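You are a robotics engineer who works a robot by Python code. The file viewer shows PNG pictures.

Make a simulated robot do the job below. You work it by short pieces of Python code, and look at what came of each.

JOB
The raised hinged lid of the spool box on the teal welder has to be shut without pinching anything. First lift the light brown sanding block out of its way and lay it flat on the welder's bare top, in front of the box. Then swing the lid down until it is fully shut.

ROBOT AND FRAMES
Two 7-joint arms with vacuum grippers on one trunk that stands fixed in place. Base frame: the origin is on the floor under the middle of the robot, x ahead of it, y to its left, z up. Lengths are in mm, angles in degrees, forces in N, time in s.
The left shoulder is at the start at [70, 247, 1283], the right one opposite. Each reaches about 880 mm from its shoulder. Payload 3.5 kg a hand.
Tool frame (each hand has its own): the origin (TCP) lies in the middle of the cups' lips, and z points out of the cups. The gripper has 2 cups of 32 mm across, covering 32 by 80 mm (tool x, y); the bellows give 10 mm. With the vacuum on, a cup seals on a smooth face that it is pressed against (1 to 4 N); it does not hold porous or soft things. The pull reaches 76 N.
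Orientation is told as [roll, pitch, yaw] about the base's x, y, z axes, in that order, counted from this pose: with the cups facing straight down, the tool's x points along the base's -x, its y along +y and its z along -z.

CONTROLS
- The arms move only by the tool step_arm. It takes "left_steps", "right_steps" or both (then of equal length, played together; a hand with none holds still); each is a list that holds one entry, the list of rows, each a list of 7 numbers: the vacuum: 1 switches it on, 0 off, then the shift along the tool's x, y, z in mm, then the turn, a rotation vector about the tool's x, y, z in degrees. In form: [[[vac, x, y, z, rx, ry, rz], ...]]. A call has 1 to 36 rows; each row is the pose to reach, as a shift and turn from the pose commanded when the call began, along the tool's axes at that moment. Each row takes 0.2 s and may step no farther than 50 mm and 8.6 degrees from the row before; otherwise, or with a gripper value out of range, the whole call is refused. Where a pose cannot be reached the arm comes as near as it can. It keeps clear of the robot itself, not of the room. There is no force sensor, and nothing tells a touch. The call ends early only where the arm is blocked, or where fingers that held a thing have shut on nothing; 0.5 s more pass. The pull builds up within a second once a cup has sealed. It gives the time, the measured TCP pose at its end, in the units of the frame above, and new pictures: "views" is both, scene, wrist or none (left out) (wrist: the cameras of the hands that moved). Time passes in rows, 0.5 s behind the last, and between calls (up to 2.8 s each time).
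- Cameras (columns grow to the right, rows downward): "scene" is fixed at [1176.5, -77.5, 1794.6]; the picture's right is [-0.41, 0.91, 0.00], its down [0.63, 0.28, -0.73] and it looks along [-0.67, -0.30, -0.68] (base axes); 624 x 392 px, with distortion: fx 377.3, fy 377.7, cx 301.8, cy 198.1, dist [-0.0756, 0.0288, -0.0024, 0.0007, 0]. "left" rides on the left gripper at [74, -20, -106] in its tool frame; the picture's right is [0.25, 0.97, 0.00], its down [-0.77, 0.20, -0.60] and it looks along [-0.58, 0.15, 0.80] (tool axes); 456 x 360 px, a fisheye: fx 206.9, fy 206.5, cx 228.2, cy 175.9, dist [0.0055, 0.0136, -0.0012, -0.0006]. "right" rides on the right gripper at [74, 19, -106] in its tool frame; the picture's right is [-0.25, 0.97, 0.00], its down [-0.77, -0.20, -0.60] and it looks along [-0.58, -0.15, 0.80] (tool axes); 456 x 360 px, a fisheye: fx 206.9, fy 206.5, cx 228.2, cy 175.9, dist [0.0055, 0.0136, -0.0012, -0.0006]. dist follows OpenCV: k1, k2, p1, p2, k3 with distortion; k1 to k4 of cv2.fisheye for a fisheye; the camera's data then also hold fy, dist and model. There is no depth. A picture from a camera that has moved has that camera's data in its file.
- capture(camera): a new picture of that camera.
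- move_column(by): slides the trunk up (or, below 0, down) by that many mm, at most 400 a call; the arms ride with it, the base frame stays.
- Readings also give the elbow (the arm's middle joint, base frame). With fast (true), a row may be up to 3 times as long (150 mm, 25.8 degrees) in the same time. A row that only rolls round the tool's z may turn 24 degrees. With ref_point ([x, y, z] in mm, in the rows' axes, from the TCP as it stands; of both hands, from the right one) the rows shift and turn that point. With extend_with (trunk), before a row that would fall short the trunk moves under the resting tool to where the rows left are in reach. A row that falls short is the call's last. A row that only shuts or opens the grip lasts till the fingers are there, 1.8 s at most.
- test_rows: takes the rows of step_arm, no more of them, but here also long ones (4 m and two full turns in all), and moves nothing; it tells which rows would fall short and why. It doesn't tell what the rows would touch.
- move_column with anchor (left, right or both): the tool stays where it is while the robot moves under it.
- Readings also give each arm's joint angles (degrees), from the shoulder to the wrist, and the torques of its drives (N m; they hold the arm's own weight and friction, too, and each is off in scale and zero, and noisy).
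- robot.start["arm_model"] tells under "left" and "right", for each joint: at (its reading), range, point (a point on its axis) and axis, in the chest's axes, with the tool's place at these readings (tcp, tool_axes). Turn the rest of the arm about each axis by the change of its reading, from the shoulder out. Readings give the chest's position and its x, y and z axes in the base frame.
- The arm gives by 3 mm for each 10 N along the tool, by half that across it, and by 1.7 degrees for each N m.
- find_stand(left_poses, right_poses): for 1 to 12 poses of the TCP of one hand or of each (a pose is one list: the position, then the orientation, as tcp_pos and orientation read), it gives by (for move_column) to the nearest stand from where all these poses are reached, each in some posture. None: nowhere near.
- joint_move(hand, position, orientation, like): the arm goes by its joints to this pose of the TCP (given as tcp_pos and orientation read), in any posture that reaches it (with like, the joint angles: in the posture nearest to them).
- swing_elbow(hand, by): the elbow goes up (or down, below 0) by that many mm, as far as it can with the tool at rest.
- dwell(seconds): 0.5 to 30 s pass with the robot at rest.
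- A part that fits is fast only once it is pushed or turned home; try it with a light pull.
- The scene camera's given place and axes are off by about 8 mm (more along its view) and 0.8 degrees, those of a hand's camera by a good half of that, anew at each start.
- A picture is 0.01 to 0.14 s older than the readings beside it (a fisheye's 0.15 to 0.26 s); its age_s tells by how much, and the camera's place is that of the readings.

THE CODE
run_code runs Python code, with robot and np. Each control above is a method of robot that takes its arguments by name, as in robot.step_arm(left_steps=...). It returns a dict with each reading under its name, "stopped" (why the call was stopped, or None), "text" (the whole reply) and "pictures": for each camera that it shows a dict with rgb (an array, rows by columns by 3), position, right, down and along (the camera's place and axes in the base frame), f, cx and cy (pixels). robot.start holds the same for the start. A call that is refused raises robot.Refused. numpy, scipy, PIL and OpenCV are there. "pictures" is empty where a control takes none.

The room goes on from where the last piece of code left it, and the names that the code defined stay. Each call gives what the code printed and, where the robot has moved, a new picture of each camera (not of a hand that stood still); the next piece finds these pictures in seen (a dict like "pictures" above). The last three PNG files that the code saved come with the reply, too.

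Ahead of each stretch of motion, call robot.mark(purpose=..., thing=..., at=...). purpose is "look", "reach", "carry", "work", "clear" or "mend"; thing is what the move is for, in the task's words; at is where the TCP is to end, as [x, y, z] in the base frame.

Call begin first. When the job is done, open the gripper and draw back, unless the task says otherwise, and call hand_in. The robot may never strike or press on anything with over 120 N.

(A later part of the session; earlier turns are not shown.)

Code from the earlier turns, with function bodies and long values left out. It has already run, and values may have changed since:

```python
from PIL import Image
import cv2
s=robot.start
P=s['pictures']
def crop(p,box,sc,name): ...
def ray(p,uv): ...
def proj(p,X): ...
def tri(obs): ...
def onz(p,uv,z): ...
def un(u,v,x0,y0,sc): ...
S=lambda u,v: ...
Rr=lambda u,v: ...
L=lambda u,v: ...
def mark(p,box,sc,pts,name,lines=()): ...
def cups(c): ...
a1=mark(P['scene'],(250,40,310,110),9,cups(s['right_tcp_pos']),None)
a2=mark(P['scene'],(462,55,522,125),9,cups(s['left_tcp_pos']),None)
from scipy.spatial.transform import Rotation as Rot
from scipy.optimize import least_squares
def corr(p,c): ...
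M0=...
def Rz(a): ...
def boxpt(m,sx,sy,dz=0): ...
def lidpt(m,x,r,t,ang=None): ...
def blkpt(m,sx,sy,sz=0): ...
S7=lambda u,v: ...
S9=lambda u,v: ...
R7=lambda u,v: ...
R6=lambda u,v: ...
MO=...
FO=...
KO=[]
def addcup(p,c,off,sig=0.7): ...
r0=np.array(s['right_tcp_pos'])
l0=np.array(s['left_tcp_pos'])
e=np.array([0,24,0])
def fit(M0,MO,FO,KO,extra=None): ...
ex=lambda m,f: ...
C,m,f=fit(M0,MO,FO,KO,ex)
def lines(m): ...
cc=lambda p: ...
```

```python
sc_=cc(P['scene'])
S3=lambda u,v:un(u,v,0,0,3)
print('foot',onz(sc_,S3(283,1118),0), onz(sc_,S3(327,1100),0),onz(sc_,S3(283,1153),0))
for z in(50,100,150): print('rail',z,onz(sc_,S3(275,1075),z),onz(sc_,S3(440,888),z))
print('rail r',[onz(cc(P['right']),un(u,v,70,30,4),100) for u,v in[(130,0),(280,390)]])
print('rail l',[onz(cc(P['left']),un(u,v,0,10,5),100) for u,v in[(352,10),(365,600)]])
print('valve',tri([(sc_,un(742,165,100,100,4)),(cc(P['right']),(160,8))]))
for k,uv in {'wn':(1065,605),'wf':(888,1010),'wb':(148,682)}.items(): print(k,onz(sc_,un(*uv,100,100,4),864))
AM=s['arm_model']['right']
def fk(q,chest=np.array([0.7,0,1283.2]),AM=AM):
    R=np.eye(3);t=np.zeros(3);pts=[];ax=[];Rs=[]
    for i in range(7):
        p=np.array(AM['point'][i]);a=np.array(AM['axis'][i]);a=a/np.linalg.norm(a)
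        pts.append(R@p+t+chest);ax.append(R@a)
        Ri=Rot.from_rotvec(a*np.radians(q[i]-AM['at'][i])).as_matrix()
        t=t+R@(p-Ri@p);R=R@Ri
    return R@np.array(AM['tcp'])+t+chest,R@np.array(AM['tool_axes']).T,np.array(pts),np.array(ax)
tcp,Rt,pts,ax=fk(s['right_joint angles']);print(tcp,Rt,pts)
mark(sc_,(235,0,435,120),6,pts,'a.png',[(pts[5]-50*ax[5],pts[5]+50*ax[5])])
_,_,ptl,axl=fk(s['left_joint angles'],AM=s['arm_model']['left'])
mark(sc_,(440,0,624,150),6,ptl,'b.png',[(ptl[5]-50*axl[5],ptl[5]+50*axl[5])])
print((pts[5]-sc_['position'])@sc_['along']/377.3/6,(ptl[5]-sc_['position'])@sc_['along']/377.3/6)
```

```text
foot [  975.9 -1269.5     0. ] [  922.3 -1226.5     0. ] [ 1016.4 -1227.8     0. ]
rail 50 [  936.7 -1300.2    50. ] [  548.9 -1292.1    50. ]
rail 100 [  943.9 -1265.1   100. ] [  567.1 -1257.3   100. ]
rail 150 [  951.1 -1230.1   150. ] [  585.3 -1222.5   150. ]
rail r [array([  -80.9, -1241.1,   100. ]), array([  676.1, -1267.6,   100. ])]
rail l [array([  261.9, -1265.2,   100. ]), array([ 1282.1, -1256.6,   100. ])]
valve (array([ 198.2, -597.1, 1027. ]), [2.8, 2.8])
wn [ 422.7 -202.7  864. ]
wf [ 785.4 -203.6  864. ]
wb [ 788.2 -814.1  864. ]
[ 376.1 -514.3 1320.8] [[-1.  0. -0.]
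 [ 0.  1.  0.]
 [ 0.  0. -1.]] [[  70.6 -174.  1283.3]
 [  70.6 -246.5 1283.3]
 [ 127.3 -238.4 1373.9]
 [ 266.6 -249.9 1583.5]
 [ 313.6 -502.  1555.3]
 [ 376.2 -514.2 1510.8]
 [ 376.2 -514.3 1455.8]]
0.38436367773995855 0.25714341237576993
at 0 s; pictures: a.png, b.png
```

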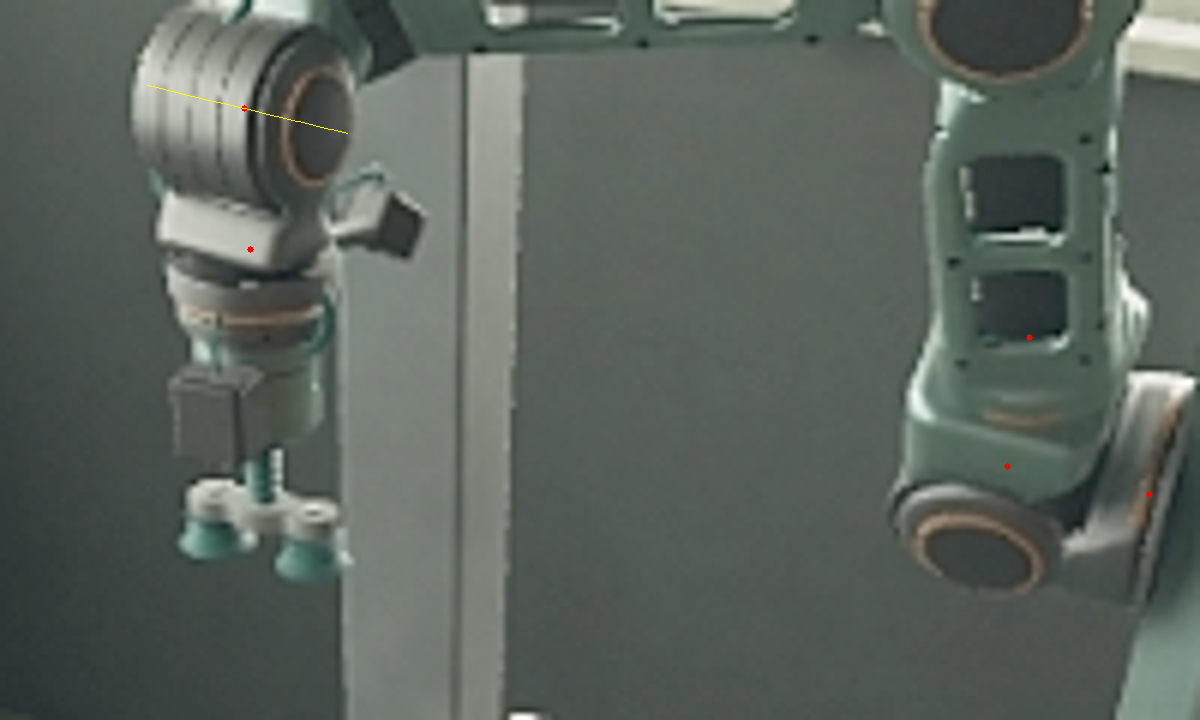

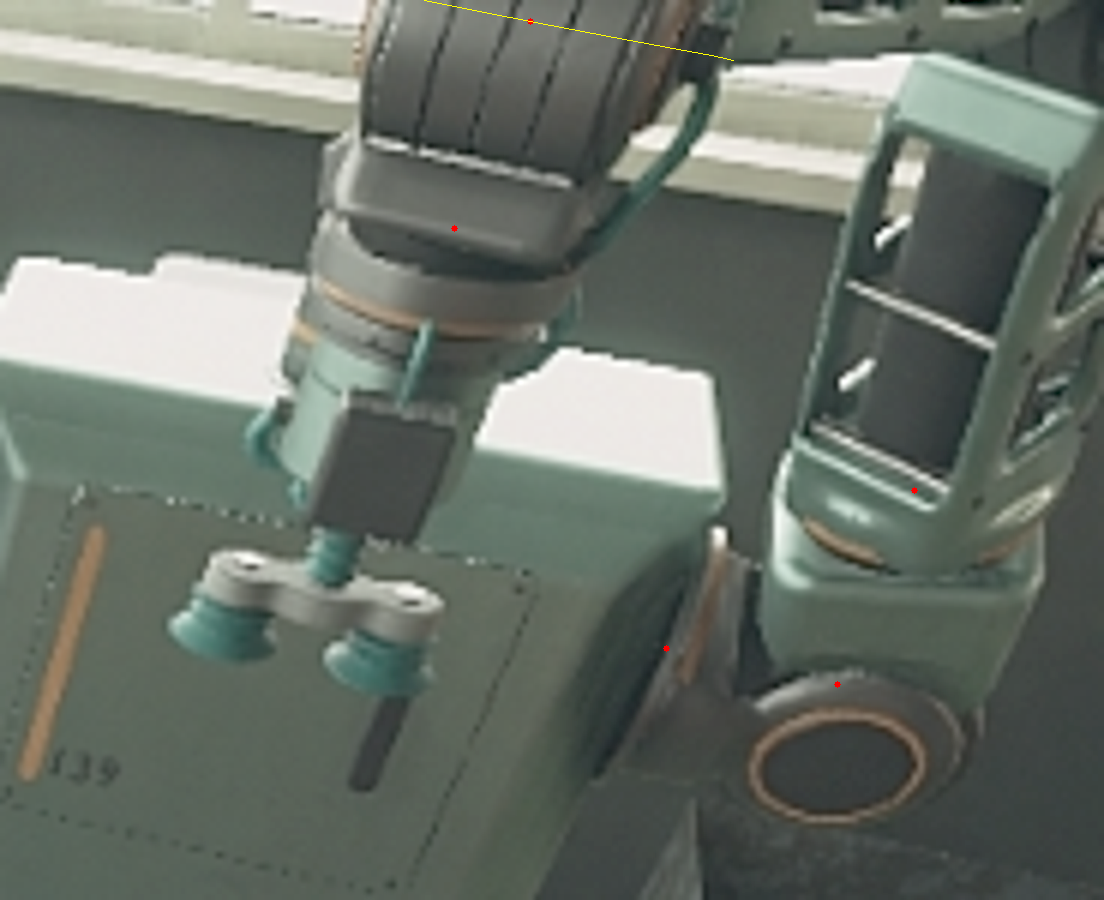

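```python
D0=np.diag([-1.,1,-1])
def o2R(o): return Rot.from_euler('xyz',o,degrees=True).as_matrix()@D0
def R2o(R): return Rot.from_matrix(R@D0).as_euler('xyz',degrees=True)
for pos,o in [([594,-706,938],[0,0,-108.8]),([590,-700,938],[0,0,-108.8]),([587,-695,938],[0,0,-108.8]),([580,-690,938],[0,0,-108.8]),([570,-680,938],[0,0,-108.8]),([600,-350,885],[0,0,-95])]:
    try:
        r=robot.find_stand(right_poses=[pos+o]);print(pos,r['text'])
    except robot.Refused as e_: print(e_)
lo,hi=np.array(AM['range']).T
def ik(pos,R,q0,cz,w=0.02):
    ch=np.array([0.7,0,cz])
    def res(q):
        t,Rt,_,_=fk(q,ch)
        return np.r_[t-pos,200*Rot.from_matrix(Rt@R.T).as_rotvec(),w*(q-q0)]
    o=least_squares(res,np.clip(q0,lo+1.1,hi-1.1),bounds=(lo+1,hi-1))
    return o.x,np.linalg.norm(o.fun[:3]),np.degrees(np.linalg.norm(o.fun[3:6])/200)
q0=np.array(s['right_joint angles'])
for cz in(1283,1230,1180,1130):
    print(cz,ik(np.array([588,-697,938.]),o2R([0,0,-108.8]),q0,cz))
```

```text
[594, -706, 938] by: None
[590, -700, 938] by: None
[587, -695, 938] by: None
[580, -690, 938] by: None
[570, -680, 938] by: None
[600, -350, 885] by: -100.0
1283 (array([ 79.8,  40.6,   6.7,  10.6,  -0.1, -70.4,  67.8]), np.float64(5.097491860161871), np.float64(1.345235586816742))
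1230 (array([ 88.8,  41.1,   0.5,  15.6,  -1.2, -73.4,  68.8]), np.float64(0.23594943222898448), np.float64(0.06405662784505761))
1180 (array([100.4,  40.8,  -8. ,  25.3,  -3.7, -72.5,  71. ]), np.float64(0.07600696058900026), np.float64(0.02146026895808804))
1130 (array([107.2,  39.9, -12.2,  27.6,  -3.6, -75.5,  70.9]), np.float64(0.06274768000213372), np.float64(0.01810553105607216))
at 0 s; pictures: scene
```

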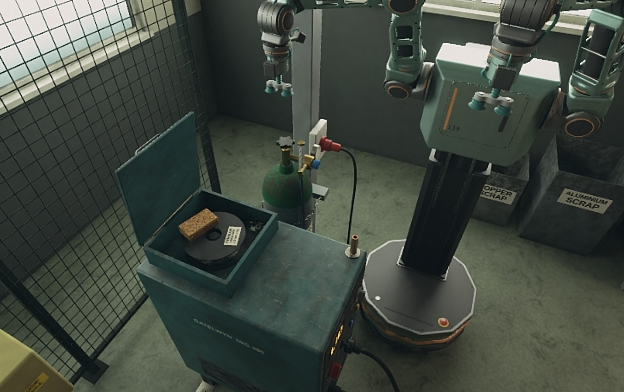

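```python
cur=dict(p=np.array(s['right_tcp_pos']),R=o2R(s['right_orientation']))
def rows(poses,vac):
    out=[]
    for i,(p,R) in enumerate(poses):
        v=vac[i] if hasattr(vac,'__len__') else vac
        out.append([int(v)]+[float(a) for a in cur['R'].T@(np.array(p)-cur['p'])]+[float(a) for a in np.degrees(Rot.from_matrix(cur['R'].T@R).as_rotvec())])
    return [out]
def lean(R,deg,d=(-0.75,0.66)):
    # wrist leans toward horizontal direction d
    a=np.cross([0,0,1],[d[0],d[1],0]);a=a/np.linalg.norm(a)
    return Rot.from_rotvec(a*np.radians(deg)).as_matrix()@R
for pos,ln in [([594,-706,938],0),([587,-695,938],0),([587,-695,938],4),([570,-680,938],0),([560,-670,938],0)]:
    r=robot.test_rows(right_steps=rows([(pos,lean(o2R([0,0,-108.8]),ln))],0));print(pos,ln,r['text'])
for pos in ([587,-695,938],[570,-680,938],[560,-670,938],[550,-660,938]):
  for ln in(0,4,8,12):
    print(pos,ln,robot.find_stand(right_poses=[pos+list(map(float,R2o(lean(o2R([0,0,-108.8]),ln))))])['text'])
```

```text
[594, -706, 938] 0 right hand would fall short: row 1 (row 1: the arm is stretched; short by 25.0 mm and 6.0 degrees; no clear posture reaches the last pose from here; it does with the tool turned by [-10.0, -28.0, 0.0] degrees about the base axes; with extend_with the robot looks for a place from which the rows are in reach)
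[587, -695, 938] 0 right hand would fall short: row 1 (row 1: the arm is stretched; short by 10.0 mm and 2.0 degrees; the last pose is in reach with the trunk moved by -50.0 mm; with extend_with the robot looks for a place from which the rows are in reach)
[587, -695, 938] 4 every row is in reach
[570, -680, 938] 0 every row is in reach
[560, -670, 938] 0 every row is in reach
[587, -695, 938] 0 by: None
[587, -695, 938] 4 by: None
[587, -695, 938] 8 by: None
[587, -695, 938] 12 by: -100.0
[570, -680, 938] 0 by: None
[570, -680, 938] 4 by: -100.0
[570, -680, 938] 8 by: -100.0
[570, -680, 938] 12 by: -100.0
[560, -670, 938] 0 by: -100.0
[560, -670, 938] 4 by: -100.0
[560, -670, 938] 8 by: -100.0
[560, -670, 938] 12 by: -100.0
[550, -660, 938] 0 by: -100.0
[550, -660, 938] 4 by: -100.0
[550, -660, 938] 8 by: -100.0
[550, -660, 938] 12 by: -100.0
at 0 s; pictures: scene
```

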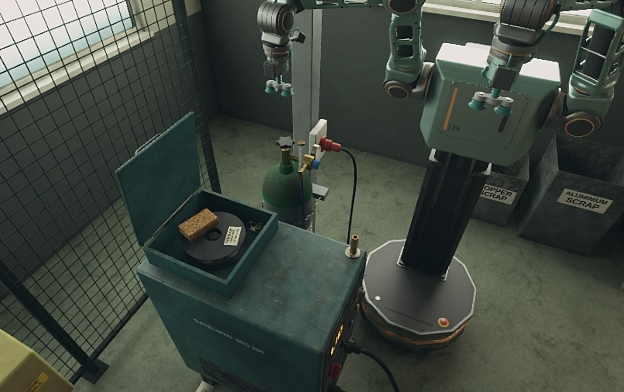

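```python
def ease(n,a=0.25):
    t=(np.arange(n)+.5)/n;v=np.minimum(1,np.minimum(t,1-t)/a);return np.cumsum(v)/v.sum()
def slerp(R0,R1,u): return R0@Rot.from_rotvec(Rot.from_matrix(R0.T@R1).as_rotvec()*u).as_matrix()
def bez(pts,u):
    pts=[np.array(p,float) for p in pts]
    while len(pts)>1: pts=[a+(b-a)*u for a,b in zip(pts,pts[1:])]
    return pts[0]
def path(ctrl,R1,n): return [(bez([cur['p']]+ctrl,u),slerp(cur['R'],R1,u)) for u in ease(n)]
log=[]
def go(poses,vac,views='both',**kw):
    r=robot.step_arm(right_steps=rows(poses,vac),views=views,**kw);log.append(r)
    print({k:r[k] for k in('stopped','clock','right_tcp_pos','right_orientation','right_joint angles','right_joint torques','right_elbow','chest position') if k in r})
    if r['stopped'] is None: cur['p'],cur['R']=np.array(poses[-1][0],float),poses[-1][1]
    else: print(r['text']);cur['p'],cur['R']=np.array(r['right_tcp_pos']),o2R(r['right_orientation'])
    for k in r['pictures']: r['pictures'][k]['name']=k
    return r
pre=[578,-680,1030];Rpre=lean(o2R([0,0,-108.8]),3)
robot.mark(purpose='reach',thing='light brown sanding block',at=pre)
r=robot.move_column(by=-120);print(r['text'])
cur['p']=np.array(r['right_tcp_pos']);cur['R']=o2R(r['right_orientation'])
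ps=path([[520,-620,1160],pre],Rpre,18)
t=robot.test_rows(right_steps=rows(ps,0))['text'];print(t)
if 'every row' in t: r1=go(ps,0)
```

```text
clock: 2.0
left_tcp_pos: [457.2, -10.5, 1317.8]
left_orientation: [0.0, 0.0, 0.1]
left_joint angles: [165.4, -9.7, 37.8, 75.6, 25.7, -86.7, 13.1]
left_joint torques: [12.04, 8.4, 0.04, -7.63, 0.0, 0.09, -0.04]
left_elbow: [181.2, 168.8, 1496.3]
right_tcp_pos: [375.4, -515.1, 1200.5]
right_orientation: [0.1, -0.2, 0.0]
right_joint angles: [148.0, -4.4, -77.7, 101.0, -68.4, -55.1, -11.3]
right_joint torques: [11.75, -5.79, -5.04, -4.95, 0.02, -0.1, 0.13]
right_elbow: [267.0, -250.7, 1464.8]
trunk travel left (down, up): [-659.0, 181.0]
chest position: [-0.3, 0.1, 1162.1]
chest axes: [[1.0, 0.0, 0.0003], [0.0, 1.0, 0.0002], [-0.0003, -0.0002, 1.0]]
every row is in reach
{'stopped': None, 'clock': 6.2, 'right_tcp_pos': [577.2, -677.6, 1029.1], 'right_orientation': [2.6, -1.1, -108.9], 'right_joint angles': [123.1, 34.8, -27.2, 45.3, -16.0, -67.9, 81.3], 'right_joint torques': [18.42, -8.15, -0.53, -6.55, -0.05, -0.17, 0.14], 'right_elbow': [322.2, -459.8, 1294.9], 'chest position': [0.2, 0.2, 1162.0]}
at 6 s; pictures: scene, right, left
```

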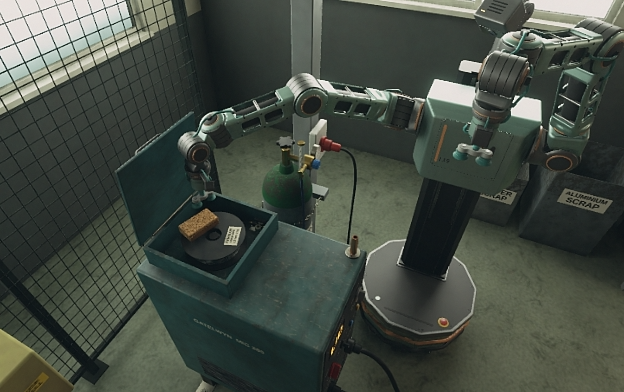

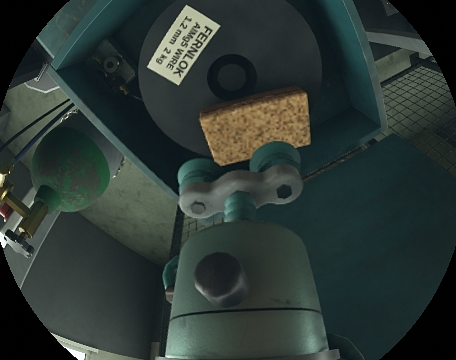

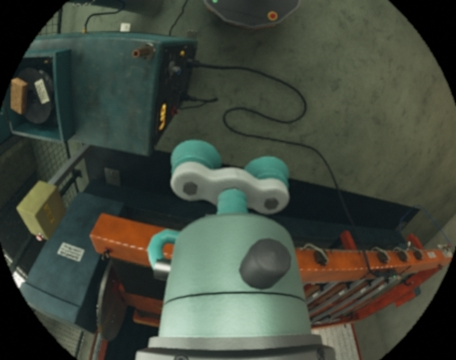

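```python
Q=dict(seen)
for k in Q: Q[k]['name']=k
print(Q['right']['position'],r1['pictures']['right']['position'])
mark(cc(Q['right']),(130,0,330,190),6,[],'a.png',lines(m))
mark(cc(Q['right']),(20,0,420,260),3,[f['hp1']],'b.png',lines(m))
def cups2(p,R):
    t=np.linspace(0,2*np.pi,13)
    return np.vstack([np.array(p)+np.c_[16*np.cos(t),16*np.sin(t)+s_,0*t]@R.T for s_ in(-24,24)])
mark(cc(Q['scene']),(160,120,260,250),8,cups2(r1['right_tcp_pos'],o2R(r1['right_orientation'])),'c.png')
```

```text
[ 616.2 -611.9 1133. ] [ 616.2 -611.9 1133. ]
at 6 s; pictures: a.png, b.png, c.png
```

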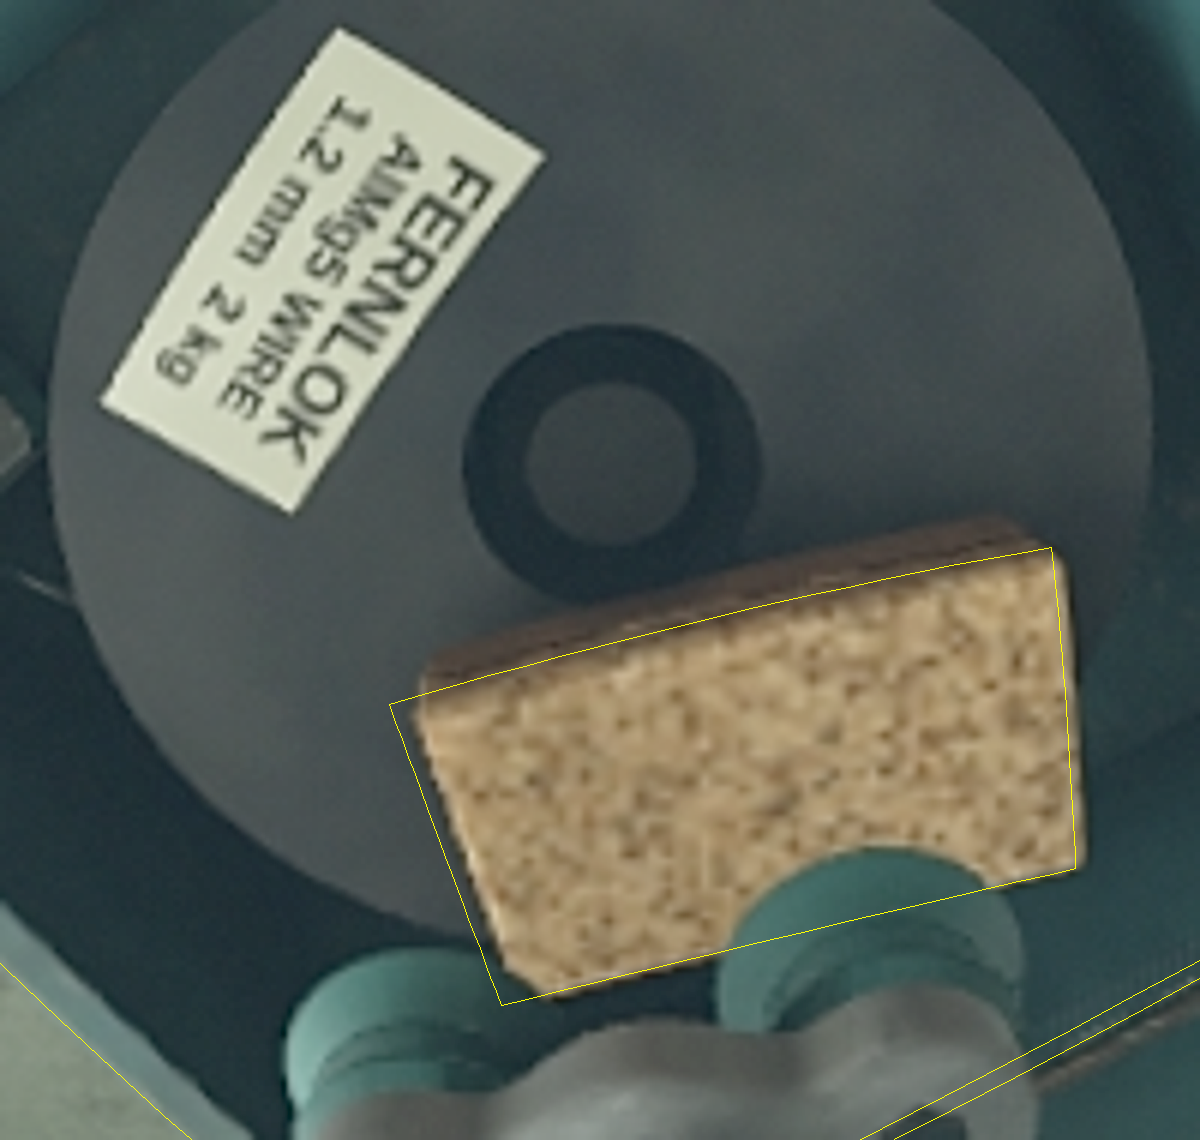

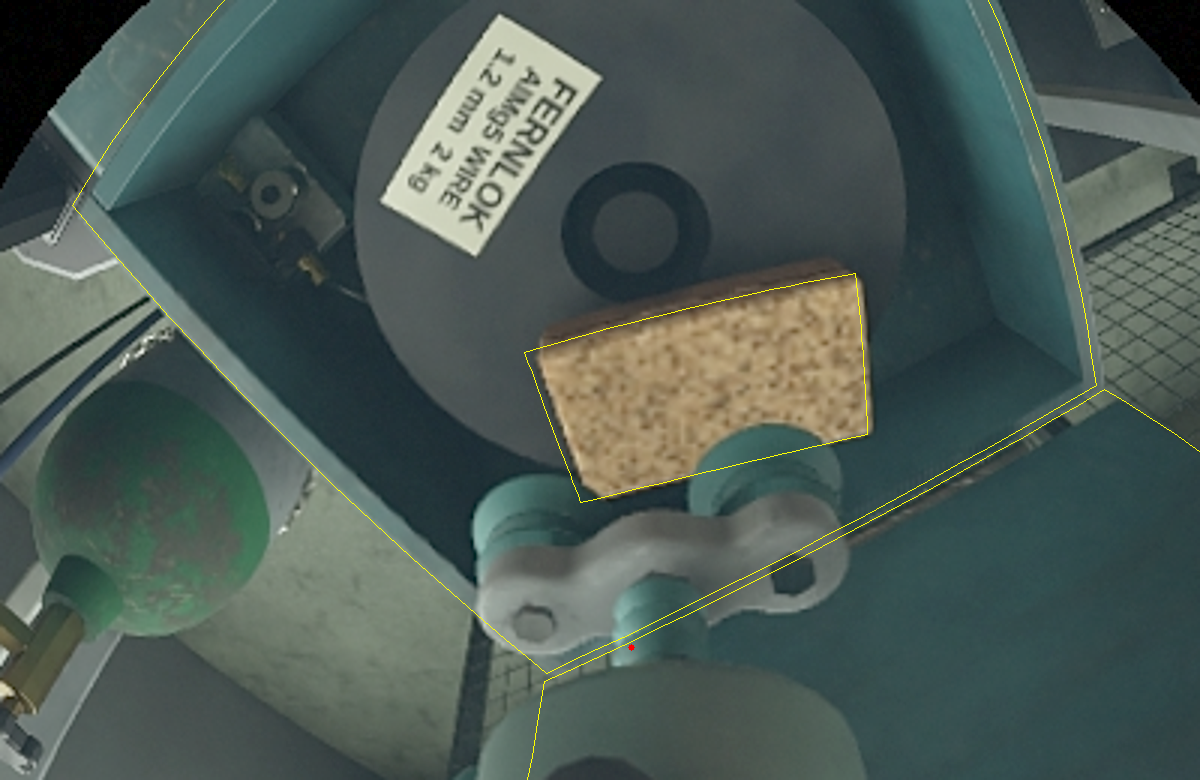

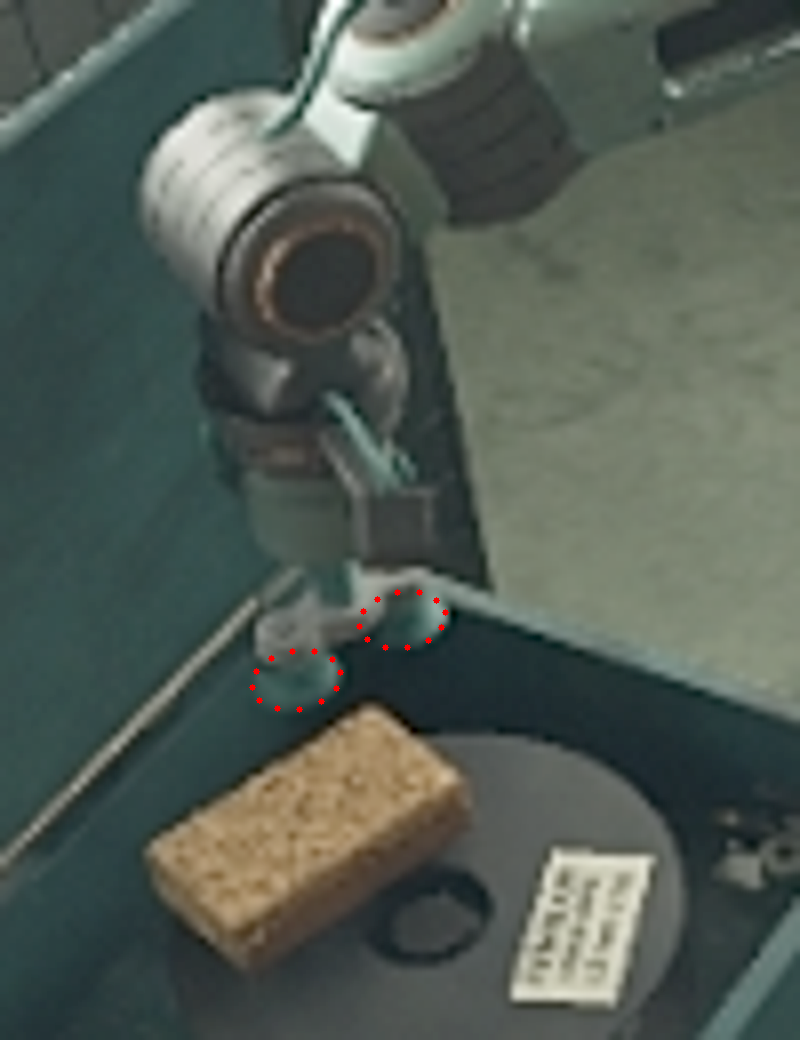

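```python
Q6=lambda u,v:(Q['right'],un(u,v,130,0,6));Q3=lambda u,v:(Q['right'],un(u,v,20,0,3))
FO['lab1'].append(Q6(292,516));FO['lab2'].append(Q6(98,402));FO['lab3'].append(Q6(338,26));FO['lab4'].append(Q6(547,155))
MO[0][1].append(Q3(78,207));MO[3][1].append(Q3(1102,387))
MO[10][1].append(Q6(518,1006));MO[11][1].append(Q6(413,708));MO[12][1].append(Q6(1064,549));MO[13][1].append(Q6(1087,866))
addcup(dict(cc(Q['scene'])),r1['right_tcp_pos'],(0.1,0.1),0.5); KO[-1]=(Q['scene'],)+KO[-1][1:]
C,m,f=fit(M0,MO,FO,KO,ex)
kc=blkpt(m,0,0);Rg=lean(o2R([0,0,m['kyaw']-90]),2)
for off in[(-7,7),(-8,8)]:
    g=kc+Rz(m['kyaw'])@np.array([*off,-7.])
    ps=path([g+[0,0,45],g],Rg,9)
    print(g,robot.test_rows(right_steps=rows(ps,1))['text'],ik(g,Rg,np.array(r1['right_joint angles']),1162))
```

```text
cost 33.012671601974674 185 max 3.3955303717073093
{'scene': [1.29, 3.32, -16.01, -0.17, -0.77, -0.47], 'right': [-5.25, 1.62, -0.45, 0.07, -0.15, 0.04], 'left': [-1.98, 2.51, -5.07, 0.23, -0.03, 0.12]}
{'bx': (np.float64(600.6), np.float64(0.9)), 'by': (np.float64(-799.8), np.float64(1.5)), 'bz': (np.float64(934.8), np.float64(1.4)), 'byaw': (np.float64(-0.2), np.float64(0.2)), 'bw': (np.float64(297.0), np.float64(1.4)), 'bd': (np.float64(298.2), np.float64(1.8)), 'bh': (np.float64(73.0), np.float64(2.2)), 'ang': (np.float64(82.2), np.float64(0.7)), 'll': (np.float64(305.7), np.float64(3.5)), 'lw': (np.float64(302.5), np.float64(1.9)), 'lt': (np.float64(8.5), np.float64(1.4)), 'hy': (np.float64(-2.9), np.float64(3.0)), 'hz': (np.float64(2.0), np.float64(3.0)), 'kx': (np.float64(595.4), np.float64(0.6)), 'ky': (np.float64(-708.8), np.float64(0.9)), 'kz': (np.float64(940.8), np.float64(1.7)), 'kyaw': (np.float64(-18.4), np.float64(0.4)), 'kl': (np.float64(112.3), np.float64(0.9)), 'kw': (np.float64(63.2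), np.float64(0.8)), 'kh': (np.float64(26.1), np.float64(1.4)), 'lo': (np.float64(0.0), np.float64(100.0))}
{'lab1': array([ 550.1, -625.8,  914.8]), 'lab2': array([ 536.2, -586.9,  914.5]), 'lab3': array([ 608.1, -560.9,  914. ]), 'lab4': array([ 622.3, -599.5,  914.8]), 'nozzle': array([ 445.3, -240.7,  937.7]), 'hp1': array([ 500.8, -803.4,  939.2]), 'hose': array([ 398.5, -603.5,  657.8])}
[ 591.  -699.9  933.8] every row is in reach (array([103.2,  40.7, -13. ,  27.3, -12.7, -70.3,  78.2]), np.float64(0.017686301261737737), np.float64(0.0049504667361683265))
[ 590.4 -698.7  933.8] every row is in reach (array([104. ,  40.5, -13.8,  28.6, -13.2, -69.6,  78.7]), np.float64(0.015403729750447417), np.float64(0.004304690524193359))
at 6 s; pictures: scene
```

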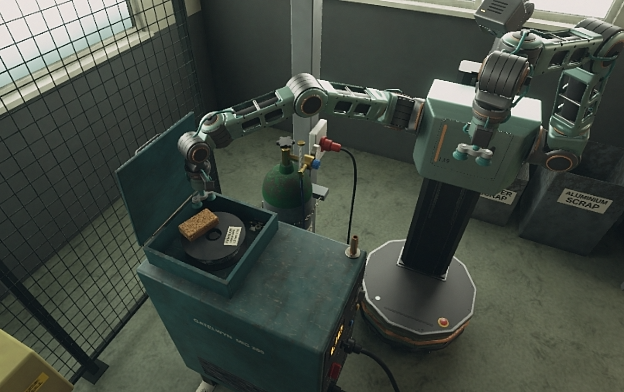

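```python
g=kc+Rz(m['kyaw'])@np.array([-7,7,-6.])
robot.mark(purpose='reach',thing='light brown sanding block',at=[float(a) for a in g])
ps=path([g+[0,0,45],g],Rg,8)
r2=go(ps,[0]*6+[1]*2)
mark(cc(r2['pictures']['right']),(120,60,360,260),5,[],'a.png',lines(m))
```

```text
{'stopped': None, 'clock': 8.2, 'right_tcp_pos': [590.3, -698.5, 942.9], 'right_orientation': [1.9, -1.0, -108.4], 'right_joint angles': [103.1, 40.8, -12.8, 26.3, -12.6, -71.3, 78.3], 'right_joint torques': [-27.03, 5.01, -0.37, 21.75, -0.12, -0.23, 0.13], 'right_elbow': [334.5, -486.5, 1193.6], 'chest position': [-2.3, 1.4, 1162.1]}
at 8 s; pictures: scene, right, a.png
```

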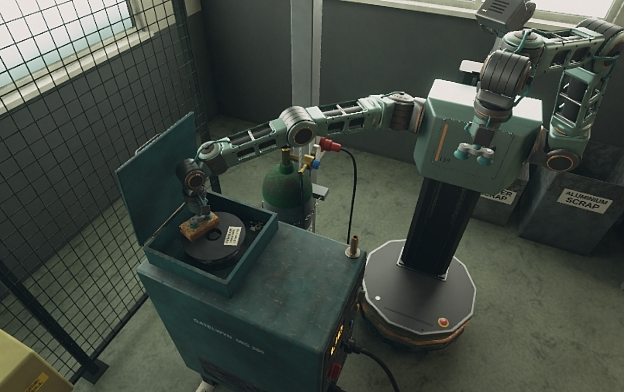

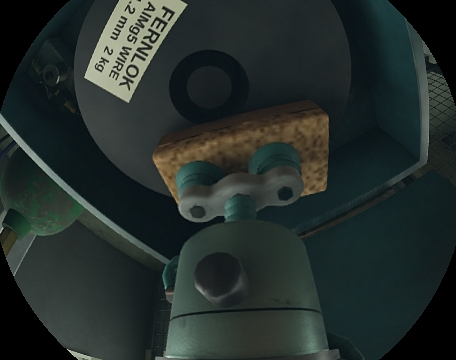

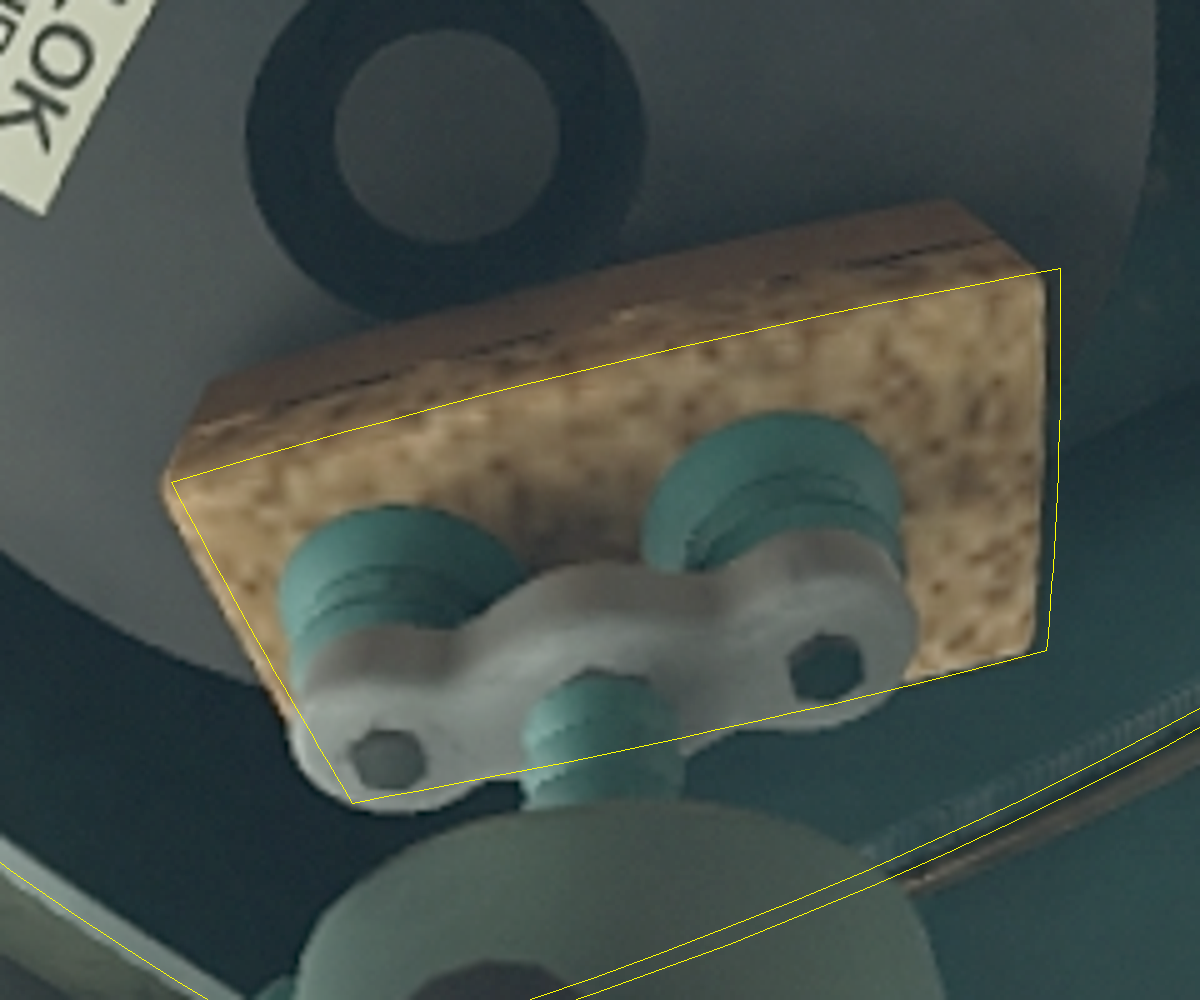

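```python
print(r2['text'])
up=np.array([588,-672,1005.])
robot.mark(purpose='carry',thing='light brown sanding block',at=[595,-345,890])
r3=go(path([g+[0,0,45],up],Rg,6),1)
crop(r3['pictures']['scene'],(140,120,300,300),6,'a.png')
```

```text
clock: 8.2
left_tcp_pos: [456.1, -8.8, 1317.8]
left_orientation: [-0.1, -0.1, 0.1]
left_joint angles: [165.4, -9.6, 37.8, 75.8, 25.7, -86.5, 13.1]
left_joint torques: [12.28, 7.79, -0.17, -8.02, -0.07, -0.02, -0.03]
left_elbow: [181.3, 166.8, 1496.0]
right_tcp_pos: [590.3, -698.5, 942.9]
right_orientation: [1.9, -1.0, -108.4]
right_joint angles: [103.1, 40.8, -12.8, 26.3, -12.6, -71.3, 78.3]
right_joint torques: [-27.03, 5.01, -0.37, 21.75, -0.12, -0.23, 0.13]
right_elbow: [334.5, -486.5, 1193.6]
right joints allow a turn about the tool's z of: [130.0, -260.0]
trunk travel left (down, up): [-659.0, 181.0]
chest position: [-2.3, 1.4, 1162.1]
chest axes: [[1.0, -0.0002, 0.0017], [0.0002, 1.0, -0.002], [-0.0017, 0.002, 1.0]]
{'stopped': None, 'clock': 9.9, 'right_tcp_pos': [586.7, -670.6, 1003.5], 'right_orientation': [1.7, -0.8, -108.5], 'right_joint angles': [119.5, 35.0, -23.4, 43.6, -12.8, -67.9, 79.5], 'right_joint torques': [-19.84, 8.21, 0.0, 17.39, -0.17, -0.68, 0.18], 'right_elbow': [332.8, -463.4, 1280.8], 'chest position': [1.5, 0.1, 1162.9]}
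at 10 s; pictures: scene, right, a.png
```

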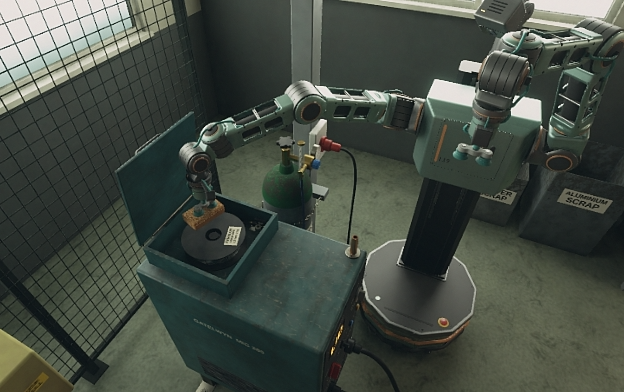

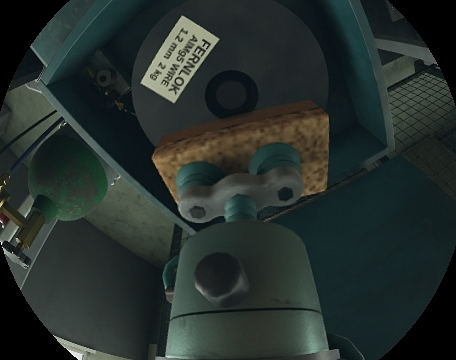

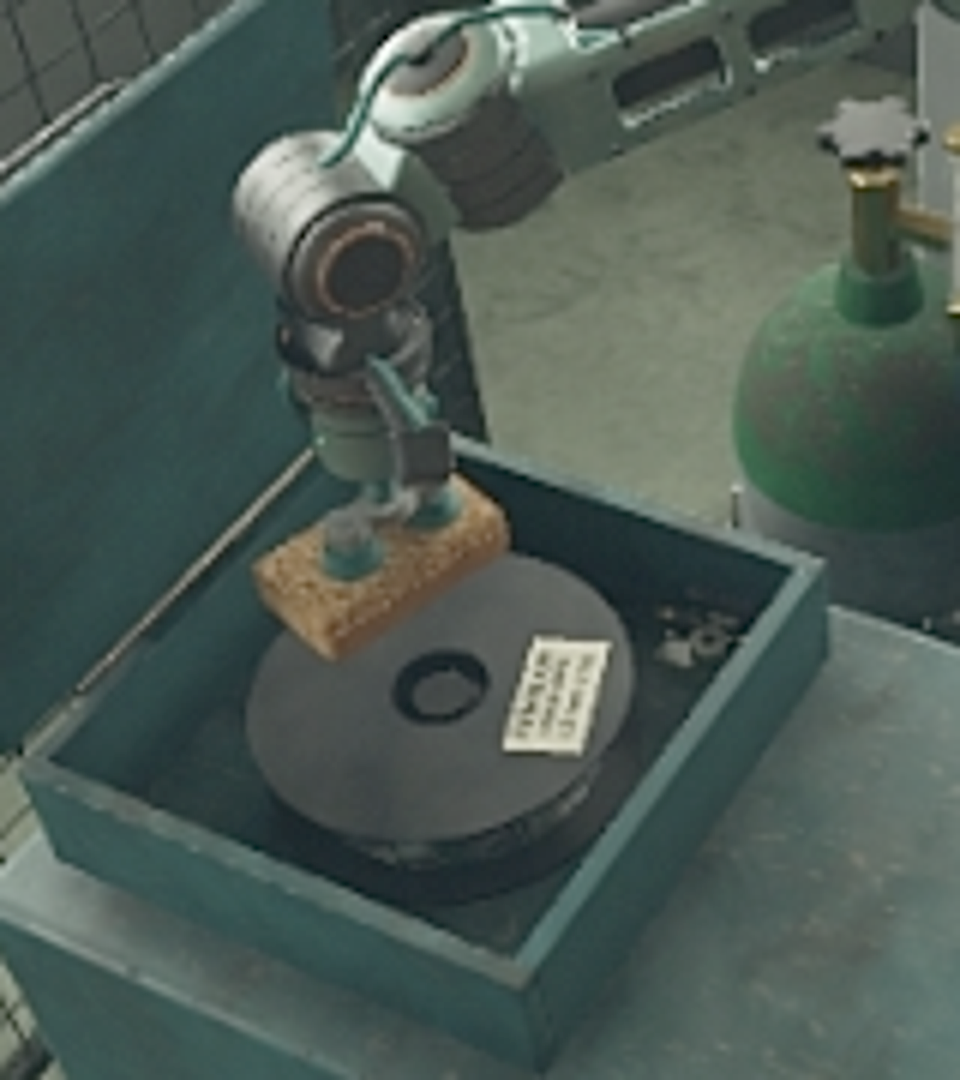

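```python
Rpl=Rz(18)@Rg
hov=np.array([592,-340,915.])
robot.mark(purpose='carry',thing='light brown sanding block',at=[592,-340,888])
ps=path([[590,-480,1020],[592,-340,1030],hov],Rpl,14)
print(np.array([p for p,_ in ps]))
t=robot.test_rows(right_steps=rows(ps,1))['text'];print(t)
if 'every row' in t:
    r4=go(ps,1)
    mark(cc(r4['pictures']['right']),(0,0,456,360),3,[boxpt(m,-1,1,-m['bh']),boxpt(m,1,1,-m['bh'])],'a.png',lines(m)[:8])
```

```text
[[ 588.1 -664.2 1005.6]
 [ 588.3 -641.3 1007.4]
 [ 588.7 -604.4 1010. ]
 [ 589.3 -555.6 1012.8]
 [ 589.8 -510.7 1013.9]
 [ 590.3 -470.  1012.8]
 [ 590.8 -434.  1008.8]
 [ 591.1 -403.2 1001.2]
 [ 591.5 -377.9  989.6]
 [ 591.7 -358.7  973.3]
 [ 591.9 -346.1  951.6]
 [ 592.  -341.2  932.6]
 [ 592.  -340.1  919.6]
 [ 592.  -340.   915. ]]
every row is in reach
{'stopped': None, 'clock': 13.0, 'right_tcp_pos': [590.5, -341.0, 914.0], 'right_orientation': [1.5, -0.8, -90.3], 'right_joint angles': [126.1, 0.2, -17.9, 91.0, -16.6, -33.6, 89.1], 'right_joint torques': [-18.4, 2.68, 3.45, 12.14, -0.42, -0.66, 0.16], 'right_elbow': [377.4, -260.7, 1348.6], 'chest position': [1.2, 0.3, 1162.5]}
at 13 s; pictures: scene, right, a.png
```

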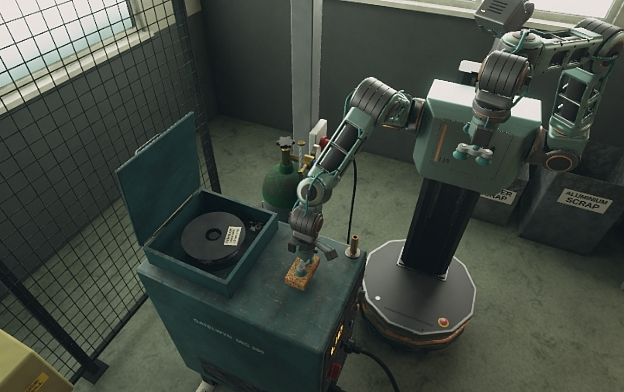

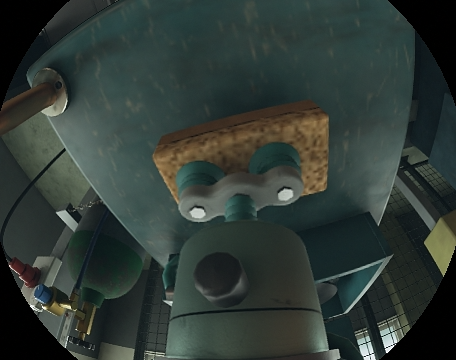

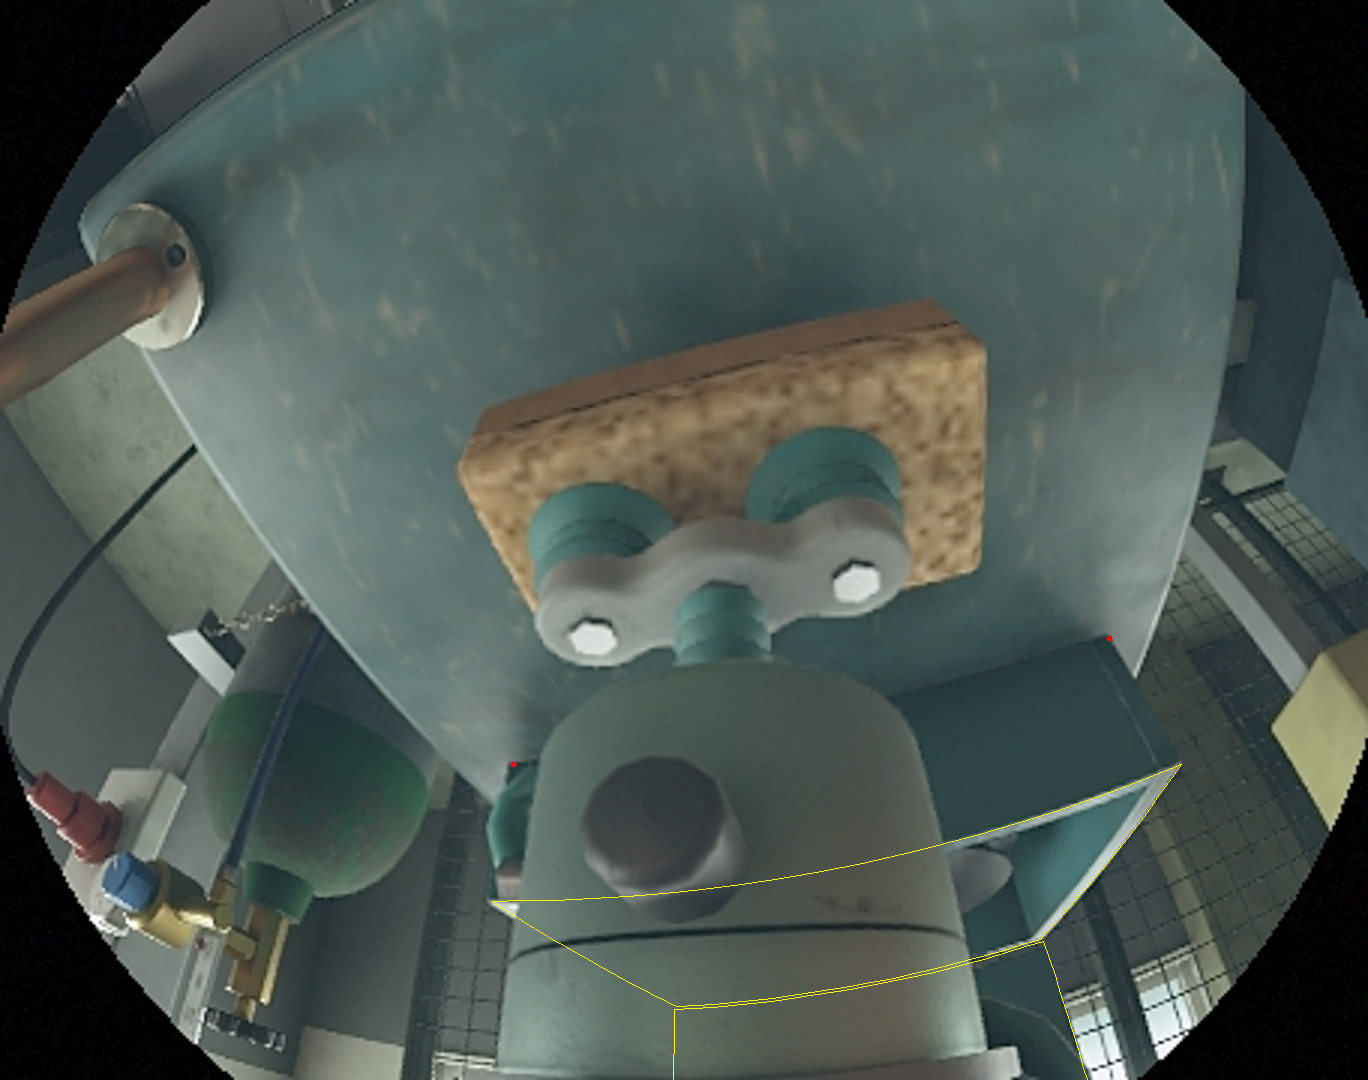

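```python
W3=lambda u,v:(r4['pictures']['right'],un(u,v,0,0,3))
MO[0][1].append(W3(491,901));MO[1][1].append(W3(1181,764));MO[4][1].append(W3(511,764));MO[5][1].append(W3(1108,634));MO[3][1].append(W3(1043,940))
C,m,f=fit(M0,MO,FO,KO,ex)
ztop=m['bz']-m['bh'];zc=ztop+942.9-(m['kz']-m['kh']);print(ztop,zc)
pl=np.array([592,-340,zc-1.5])
robot.mark(purpose='carry',thing='light brown sanding block',at=[float(a) for a in pl])
r5=go([(hov+(pl-hov)*u,Rpl) for u in(.3,.65,.88,1)],1)
```

```text
cost 35.34899557959875 195 max 3.4362960237236946
{'scene': [2.23, 3.42, -15.74, -0.17, -0.81, -0.51], 'right': [-5.26, 1.87, -0.06, 0.16, -0.16, 0.03], 'left': [-2.08, 2.64, -5.08, 0.29, 0.01, 0.12]}
{'bx': (np.float64(600.8), np.float64(0.9)), 'by': (np.float64(-800.0), np.float64(1.2)), 'bz': (np.float64(934.6), np.float64(1.1)), 'byaw': (np.float64(-0.0), np.float64(0.2)), 'bw': (np.float64(297.1), np.float64(1.0)), 'bd': (np.float64(298.7), np.float64(1.3)), 'bh': (np.float64(73.9), np.float64(1.0)), 'ang': (np.float64(82.2), np.float64(0.7)), 'll': (np.float64(305.7), np.float64(3.4)), 'lw': (np.float64(302.6), np.float64(1.9)), 'lt': (np.float64(8.5), np.float64(1.4)), 'hy': (np.float64(-2.9), np.float64(3.0)), 'hz': (np.float64(2.0), np.float64(3.0)), 'kx': (np.float64(595.3), np.float64(0.5)), 'ky': (np.float64(-709.0), np.float64(0.8)), 'kz': (np.float64(940.2), np.float64(1.6)), 'kyaw': (np.float64(-18.4), np.float64(0.3)), 'kl': (np.float64(112.4), np.float64(0.9)), 'kw': (np.float64(63.3), np.float64(0.8)), 'kh': (np.float64(26.2), np.float64(1.4)), 'lo': (np.float64(0.0), np.float64(100.0))}
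{'lab1': array([ 549.9, -625.9,  914.2]), 'lab2': array([ 535.9, -586.9,  913.8]), 'lab3': array([ 607.9, -560.8,  913.3]), 'lab4': array([ 622.1, -599.5,  914.1]), 'nozzle': array([ 444.9, -240.7,  937.3]), 'hp1': array([ 500.6, -803.6,  938.5]), 'hose': array([ 397.9, -603.6,  657.1])}
860.7692629871744 889.6371142260169
{'stopped': None, 'clock': 14.4, 'right_tcp_pos': [591.5, -339.4, 887.9], 'right_orientation': [1.8, -0.8, -90.5], 'right_joint angles': [122.6, -0.2, -18.4, 90.2, -17.5, -30.6, 90.0], 'right_joint torques': [-18.89, 2.38, 4.37, 12.07, -0.37, -0.69, 0.18], 'right_elbow': [387.6, -250.9, 1332.1], 'chest position': [-0.1, 1.6, 1163.6]}
at 14 s; pictures: scene, right
```

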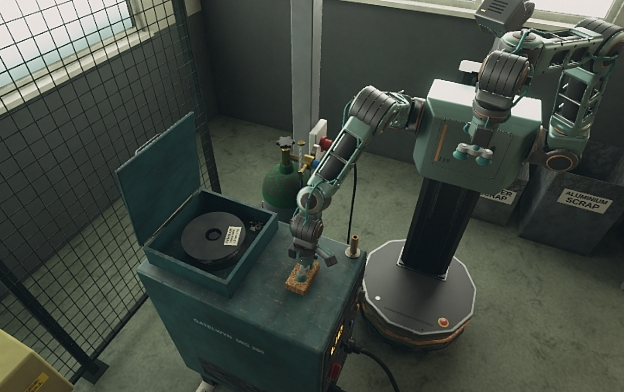

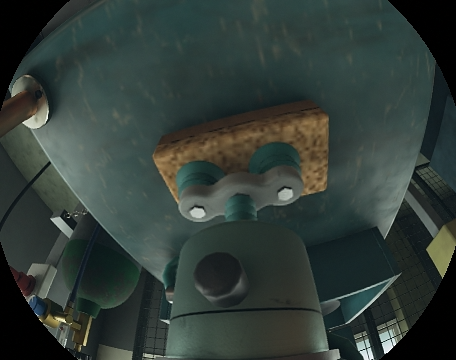

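```python
from scipy.ndimage import map_coordinates,gaussian_filter
def sweep(pa,pb,uvs,zs):
    pa,pb=cc(pa),cc(pb)
    hp=lambda p:(lambda g:gaussian_filter(g,1)-gaussian_filter(g,5))(p['rgb'][...,0].astype(float))
    A,B=hp(pa),hp(pb);D=np.array([ray(pa,uv)[1] for uv in uvs]);o=pa['position']
    a=map_coordinates(A,uvs[:,::-1].T,order=1);out=[]
    for z in zs:
        X=o+D*((z-o[2])/D[:,2])[:,None];b=map_coordinates(B,proj(pb,X)[:,::-1].T,order=1);out.append(np.corrcoef(a,b)[0,1])
    i=np.argmax(out);return zs[i],round(out[i],2)
grid=lambda a,b,c,d:np.array([(u,v) for u in range(a,b,2) for v in range(c,d,2)],float)
w=lambda r:r['pictures']['right']
for G in(grid(80,140,30,150),grid(345,400,30,180),grid(150,340,10,85)):
    print(sweep(w(r5),w(r4),G,np.arange(840,880,.5)),sweep(w(r5),P['right'],G,np.arange(840,880,.5)),sweep(w(r5),P['scene'],G,np.arange(840,880,.5)))
G=grid(95,240,10,105)
print(sweep(w(r2),w(r1),G,np.arange(900,930,.5)),sweep(w(r2),w(r3),G,np.arange(900,930,.5)),sweep(w(r2),P['scene'],G,np.arange(900,930,.5)))
Image.fromarray(np.vstack([mark(w(r),(140,85,345,230),4,[],None) for r in(r4,r5)])).save('a.png')
```

```text
(np.float64(841.5), np.float64(0.88)) (np.float64(860.0), np.float64(0.39)) (np.float64(857.0), np.float64(0.39))
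(np.float64(876.0), np.float64(0.48)) (np.float64(862.5), np.float64(0.09)) (np.float64(859.0), np.float64(0.27))
(np.float64(879.5), np.float64(0.33)) (np.float64(858.5), np.float64(0.17)) (np.float64(858.0), np.float64(0.23))
(np.float64(916.5), np.float64(0.89)) (np.float64(918.0), np.float64(0.88)) (np.float64(915.5), np.float64(0.23))
at 14 s; pictures: a.png
```

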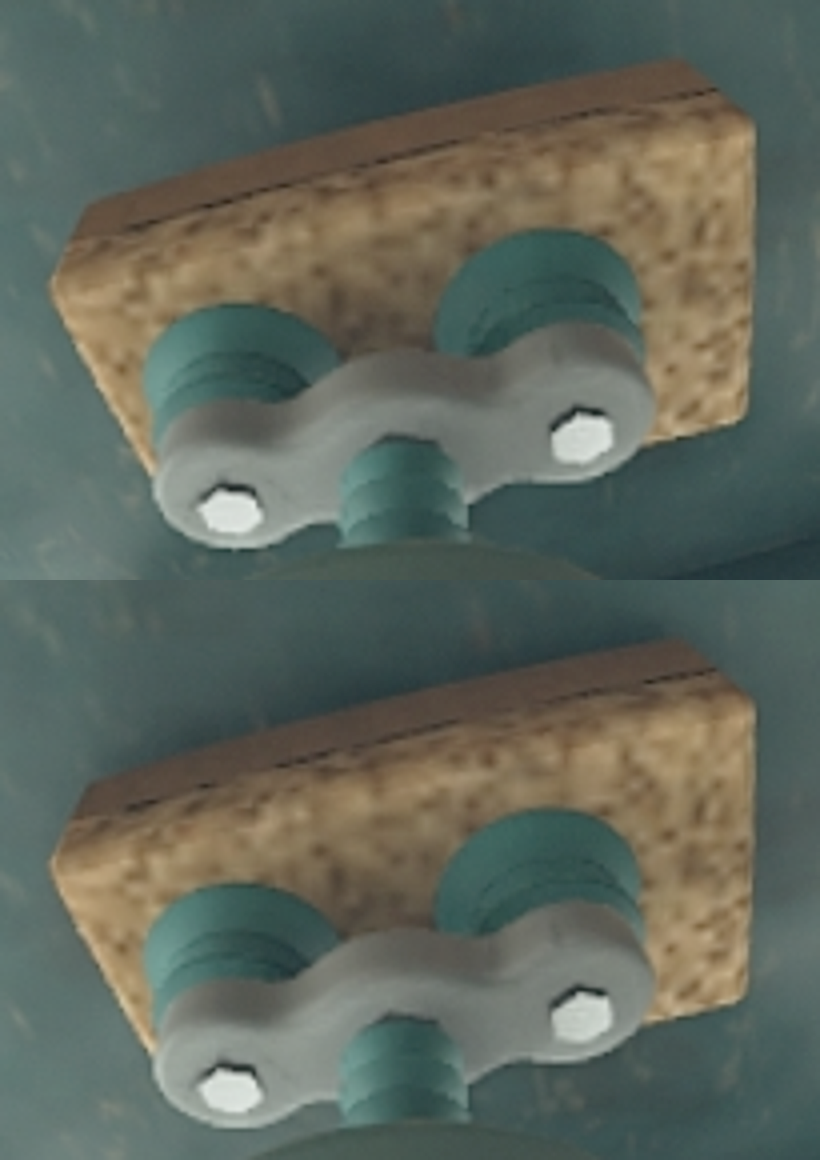

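```python
c_=lambda o:(cc(o[0]),o[1])
print('plug tip',tri([c_(S(962,190)),c_(W3(35,785))]))
print('blue',tri([c_(S(868,257)),c_(W3(125,878))]))
print('socket corner',tri([c_(S(906,82)),c_(W3(85,925))]))
print('bracket',tri([c_(S(895,385)),c_(W3(170,638))]))
crop(P['scene'],(250,0,380,240),5,'a.png')
crop(w(r4),(0,180,140,360),6,'b.png')
crop(P['right'],(120,0,300,90),6,'c.png')
print('handle',tri([c_(S7(378,236)),c_(R6(200,783))]),tri([c_(S7(218,358)),c_(R6(340,922))]))
```

```text
plug tip (array([ -16.2, -461.3,  899.5]), [2.6, 2.6])
blue (array([ 188.9, -477.4,  954.1]), [1.3, 1.3])
socket corner (array([ -41.2, -555.1,  984.3]), [19.9, 19.9])
bracket (array([ 142.6, -452.4,  766.3]), [8.4, 8.4])
handle (array([ 553.4, -809.8, 1216. ]), [0.1, 0.1]) (array([ 644.3, -810.4, 1216.3]), [0.2, 0.2])
at 14 s; pictures: a.png, b.png, c.png
```

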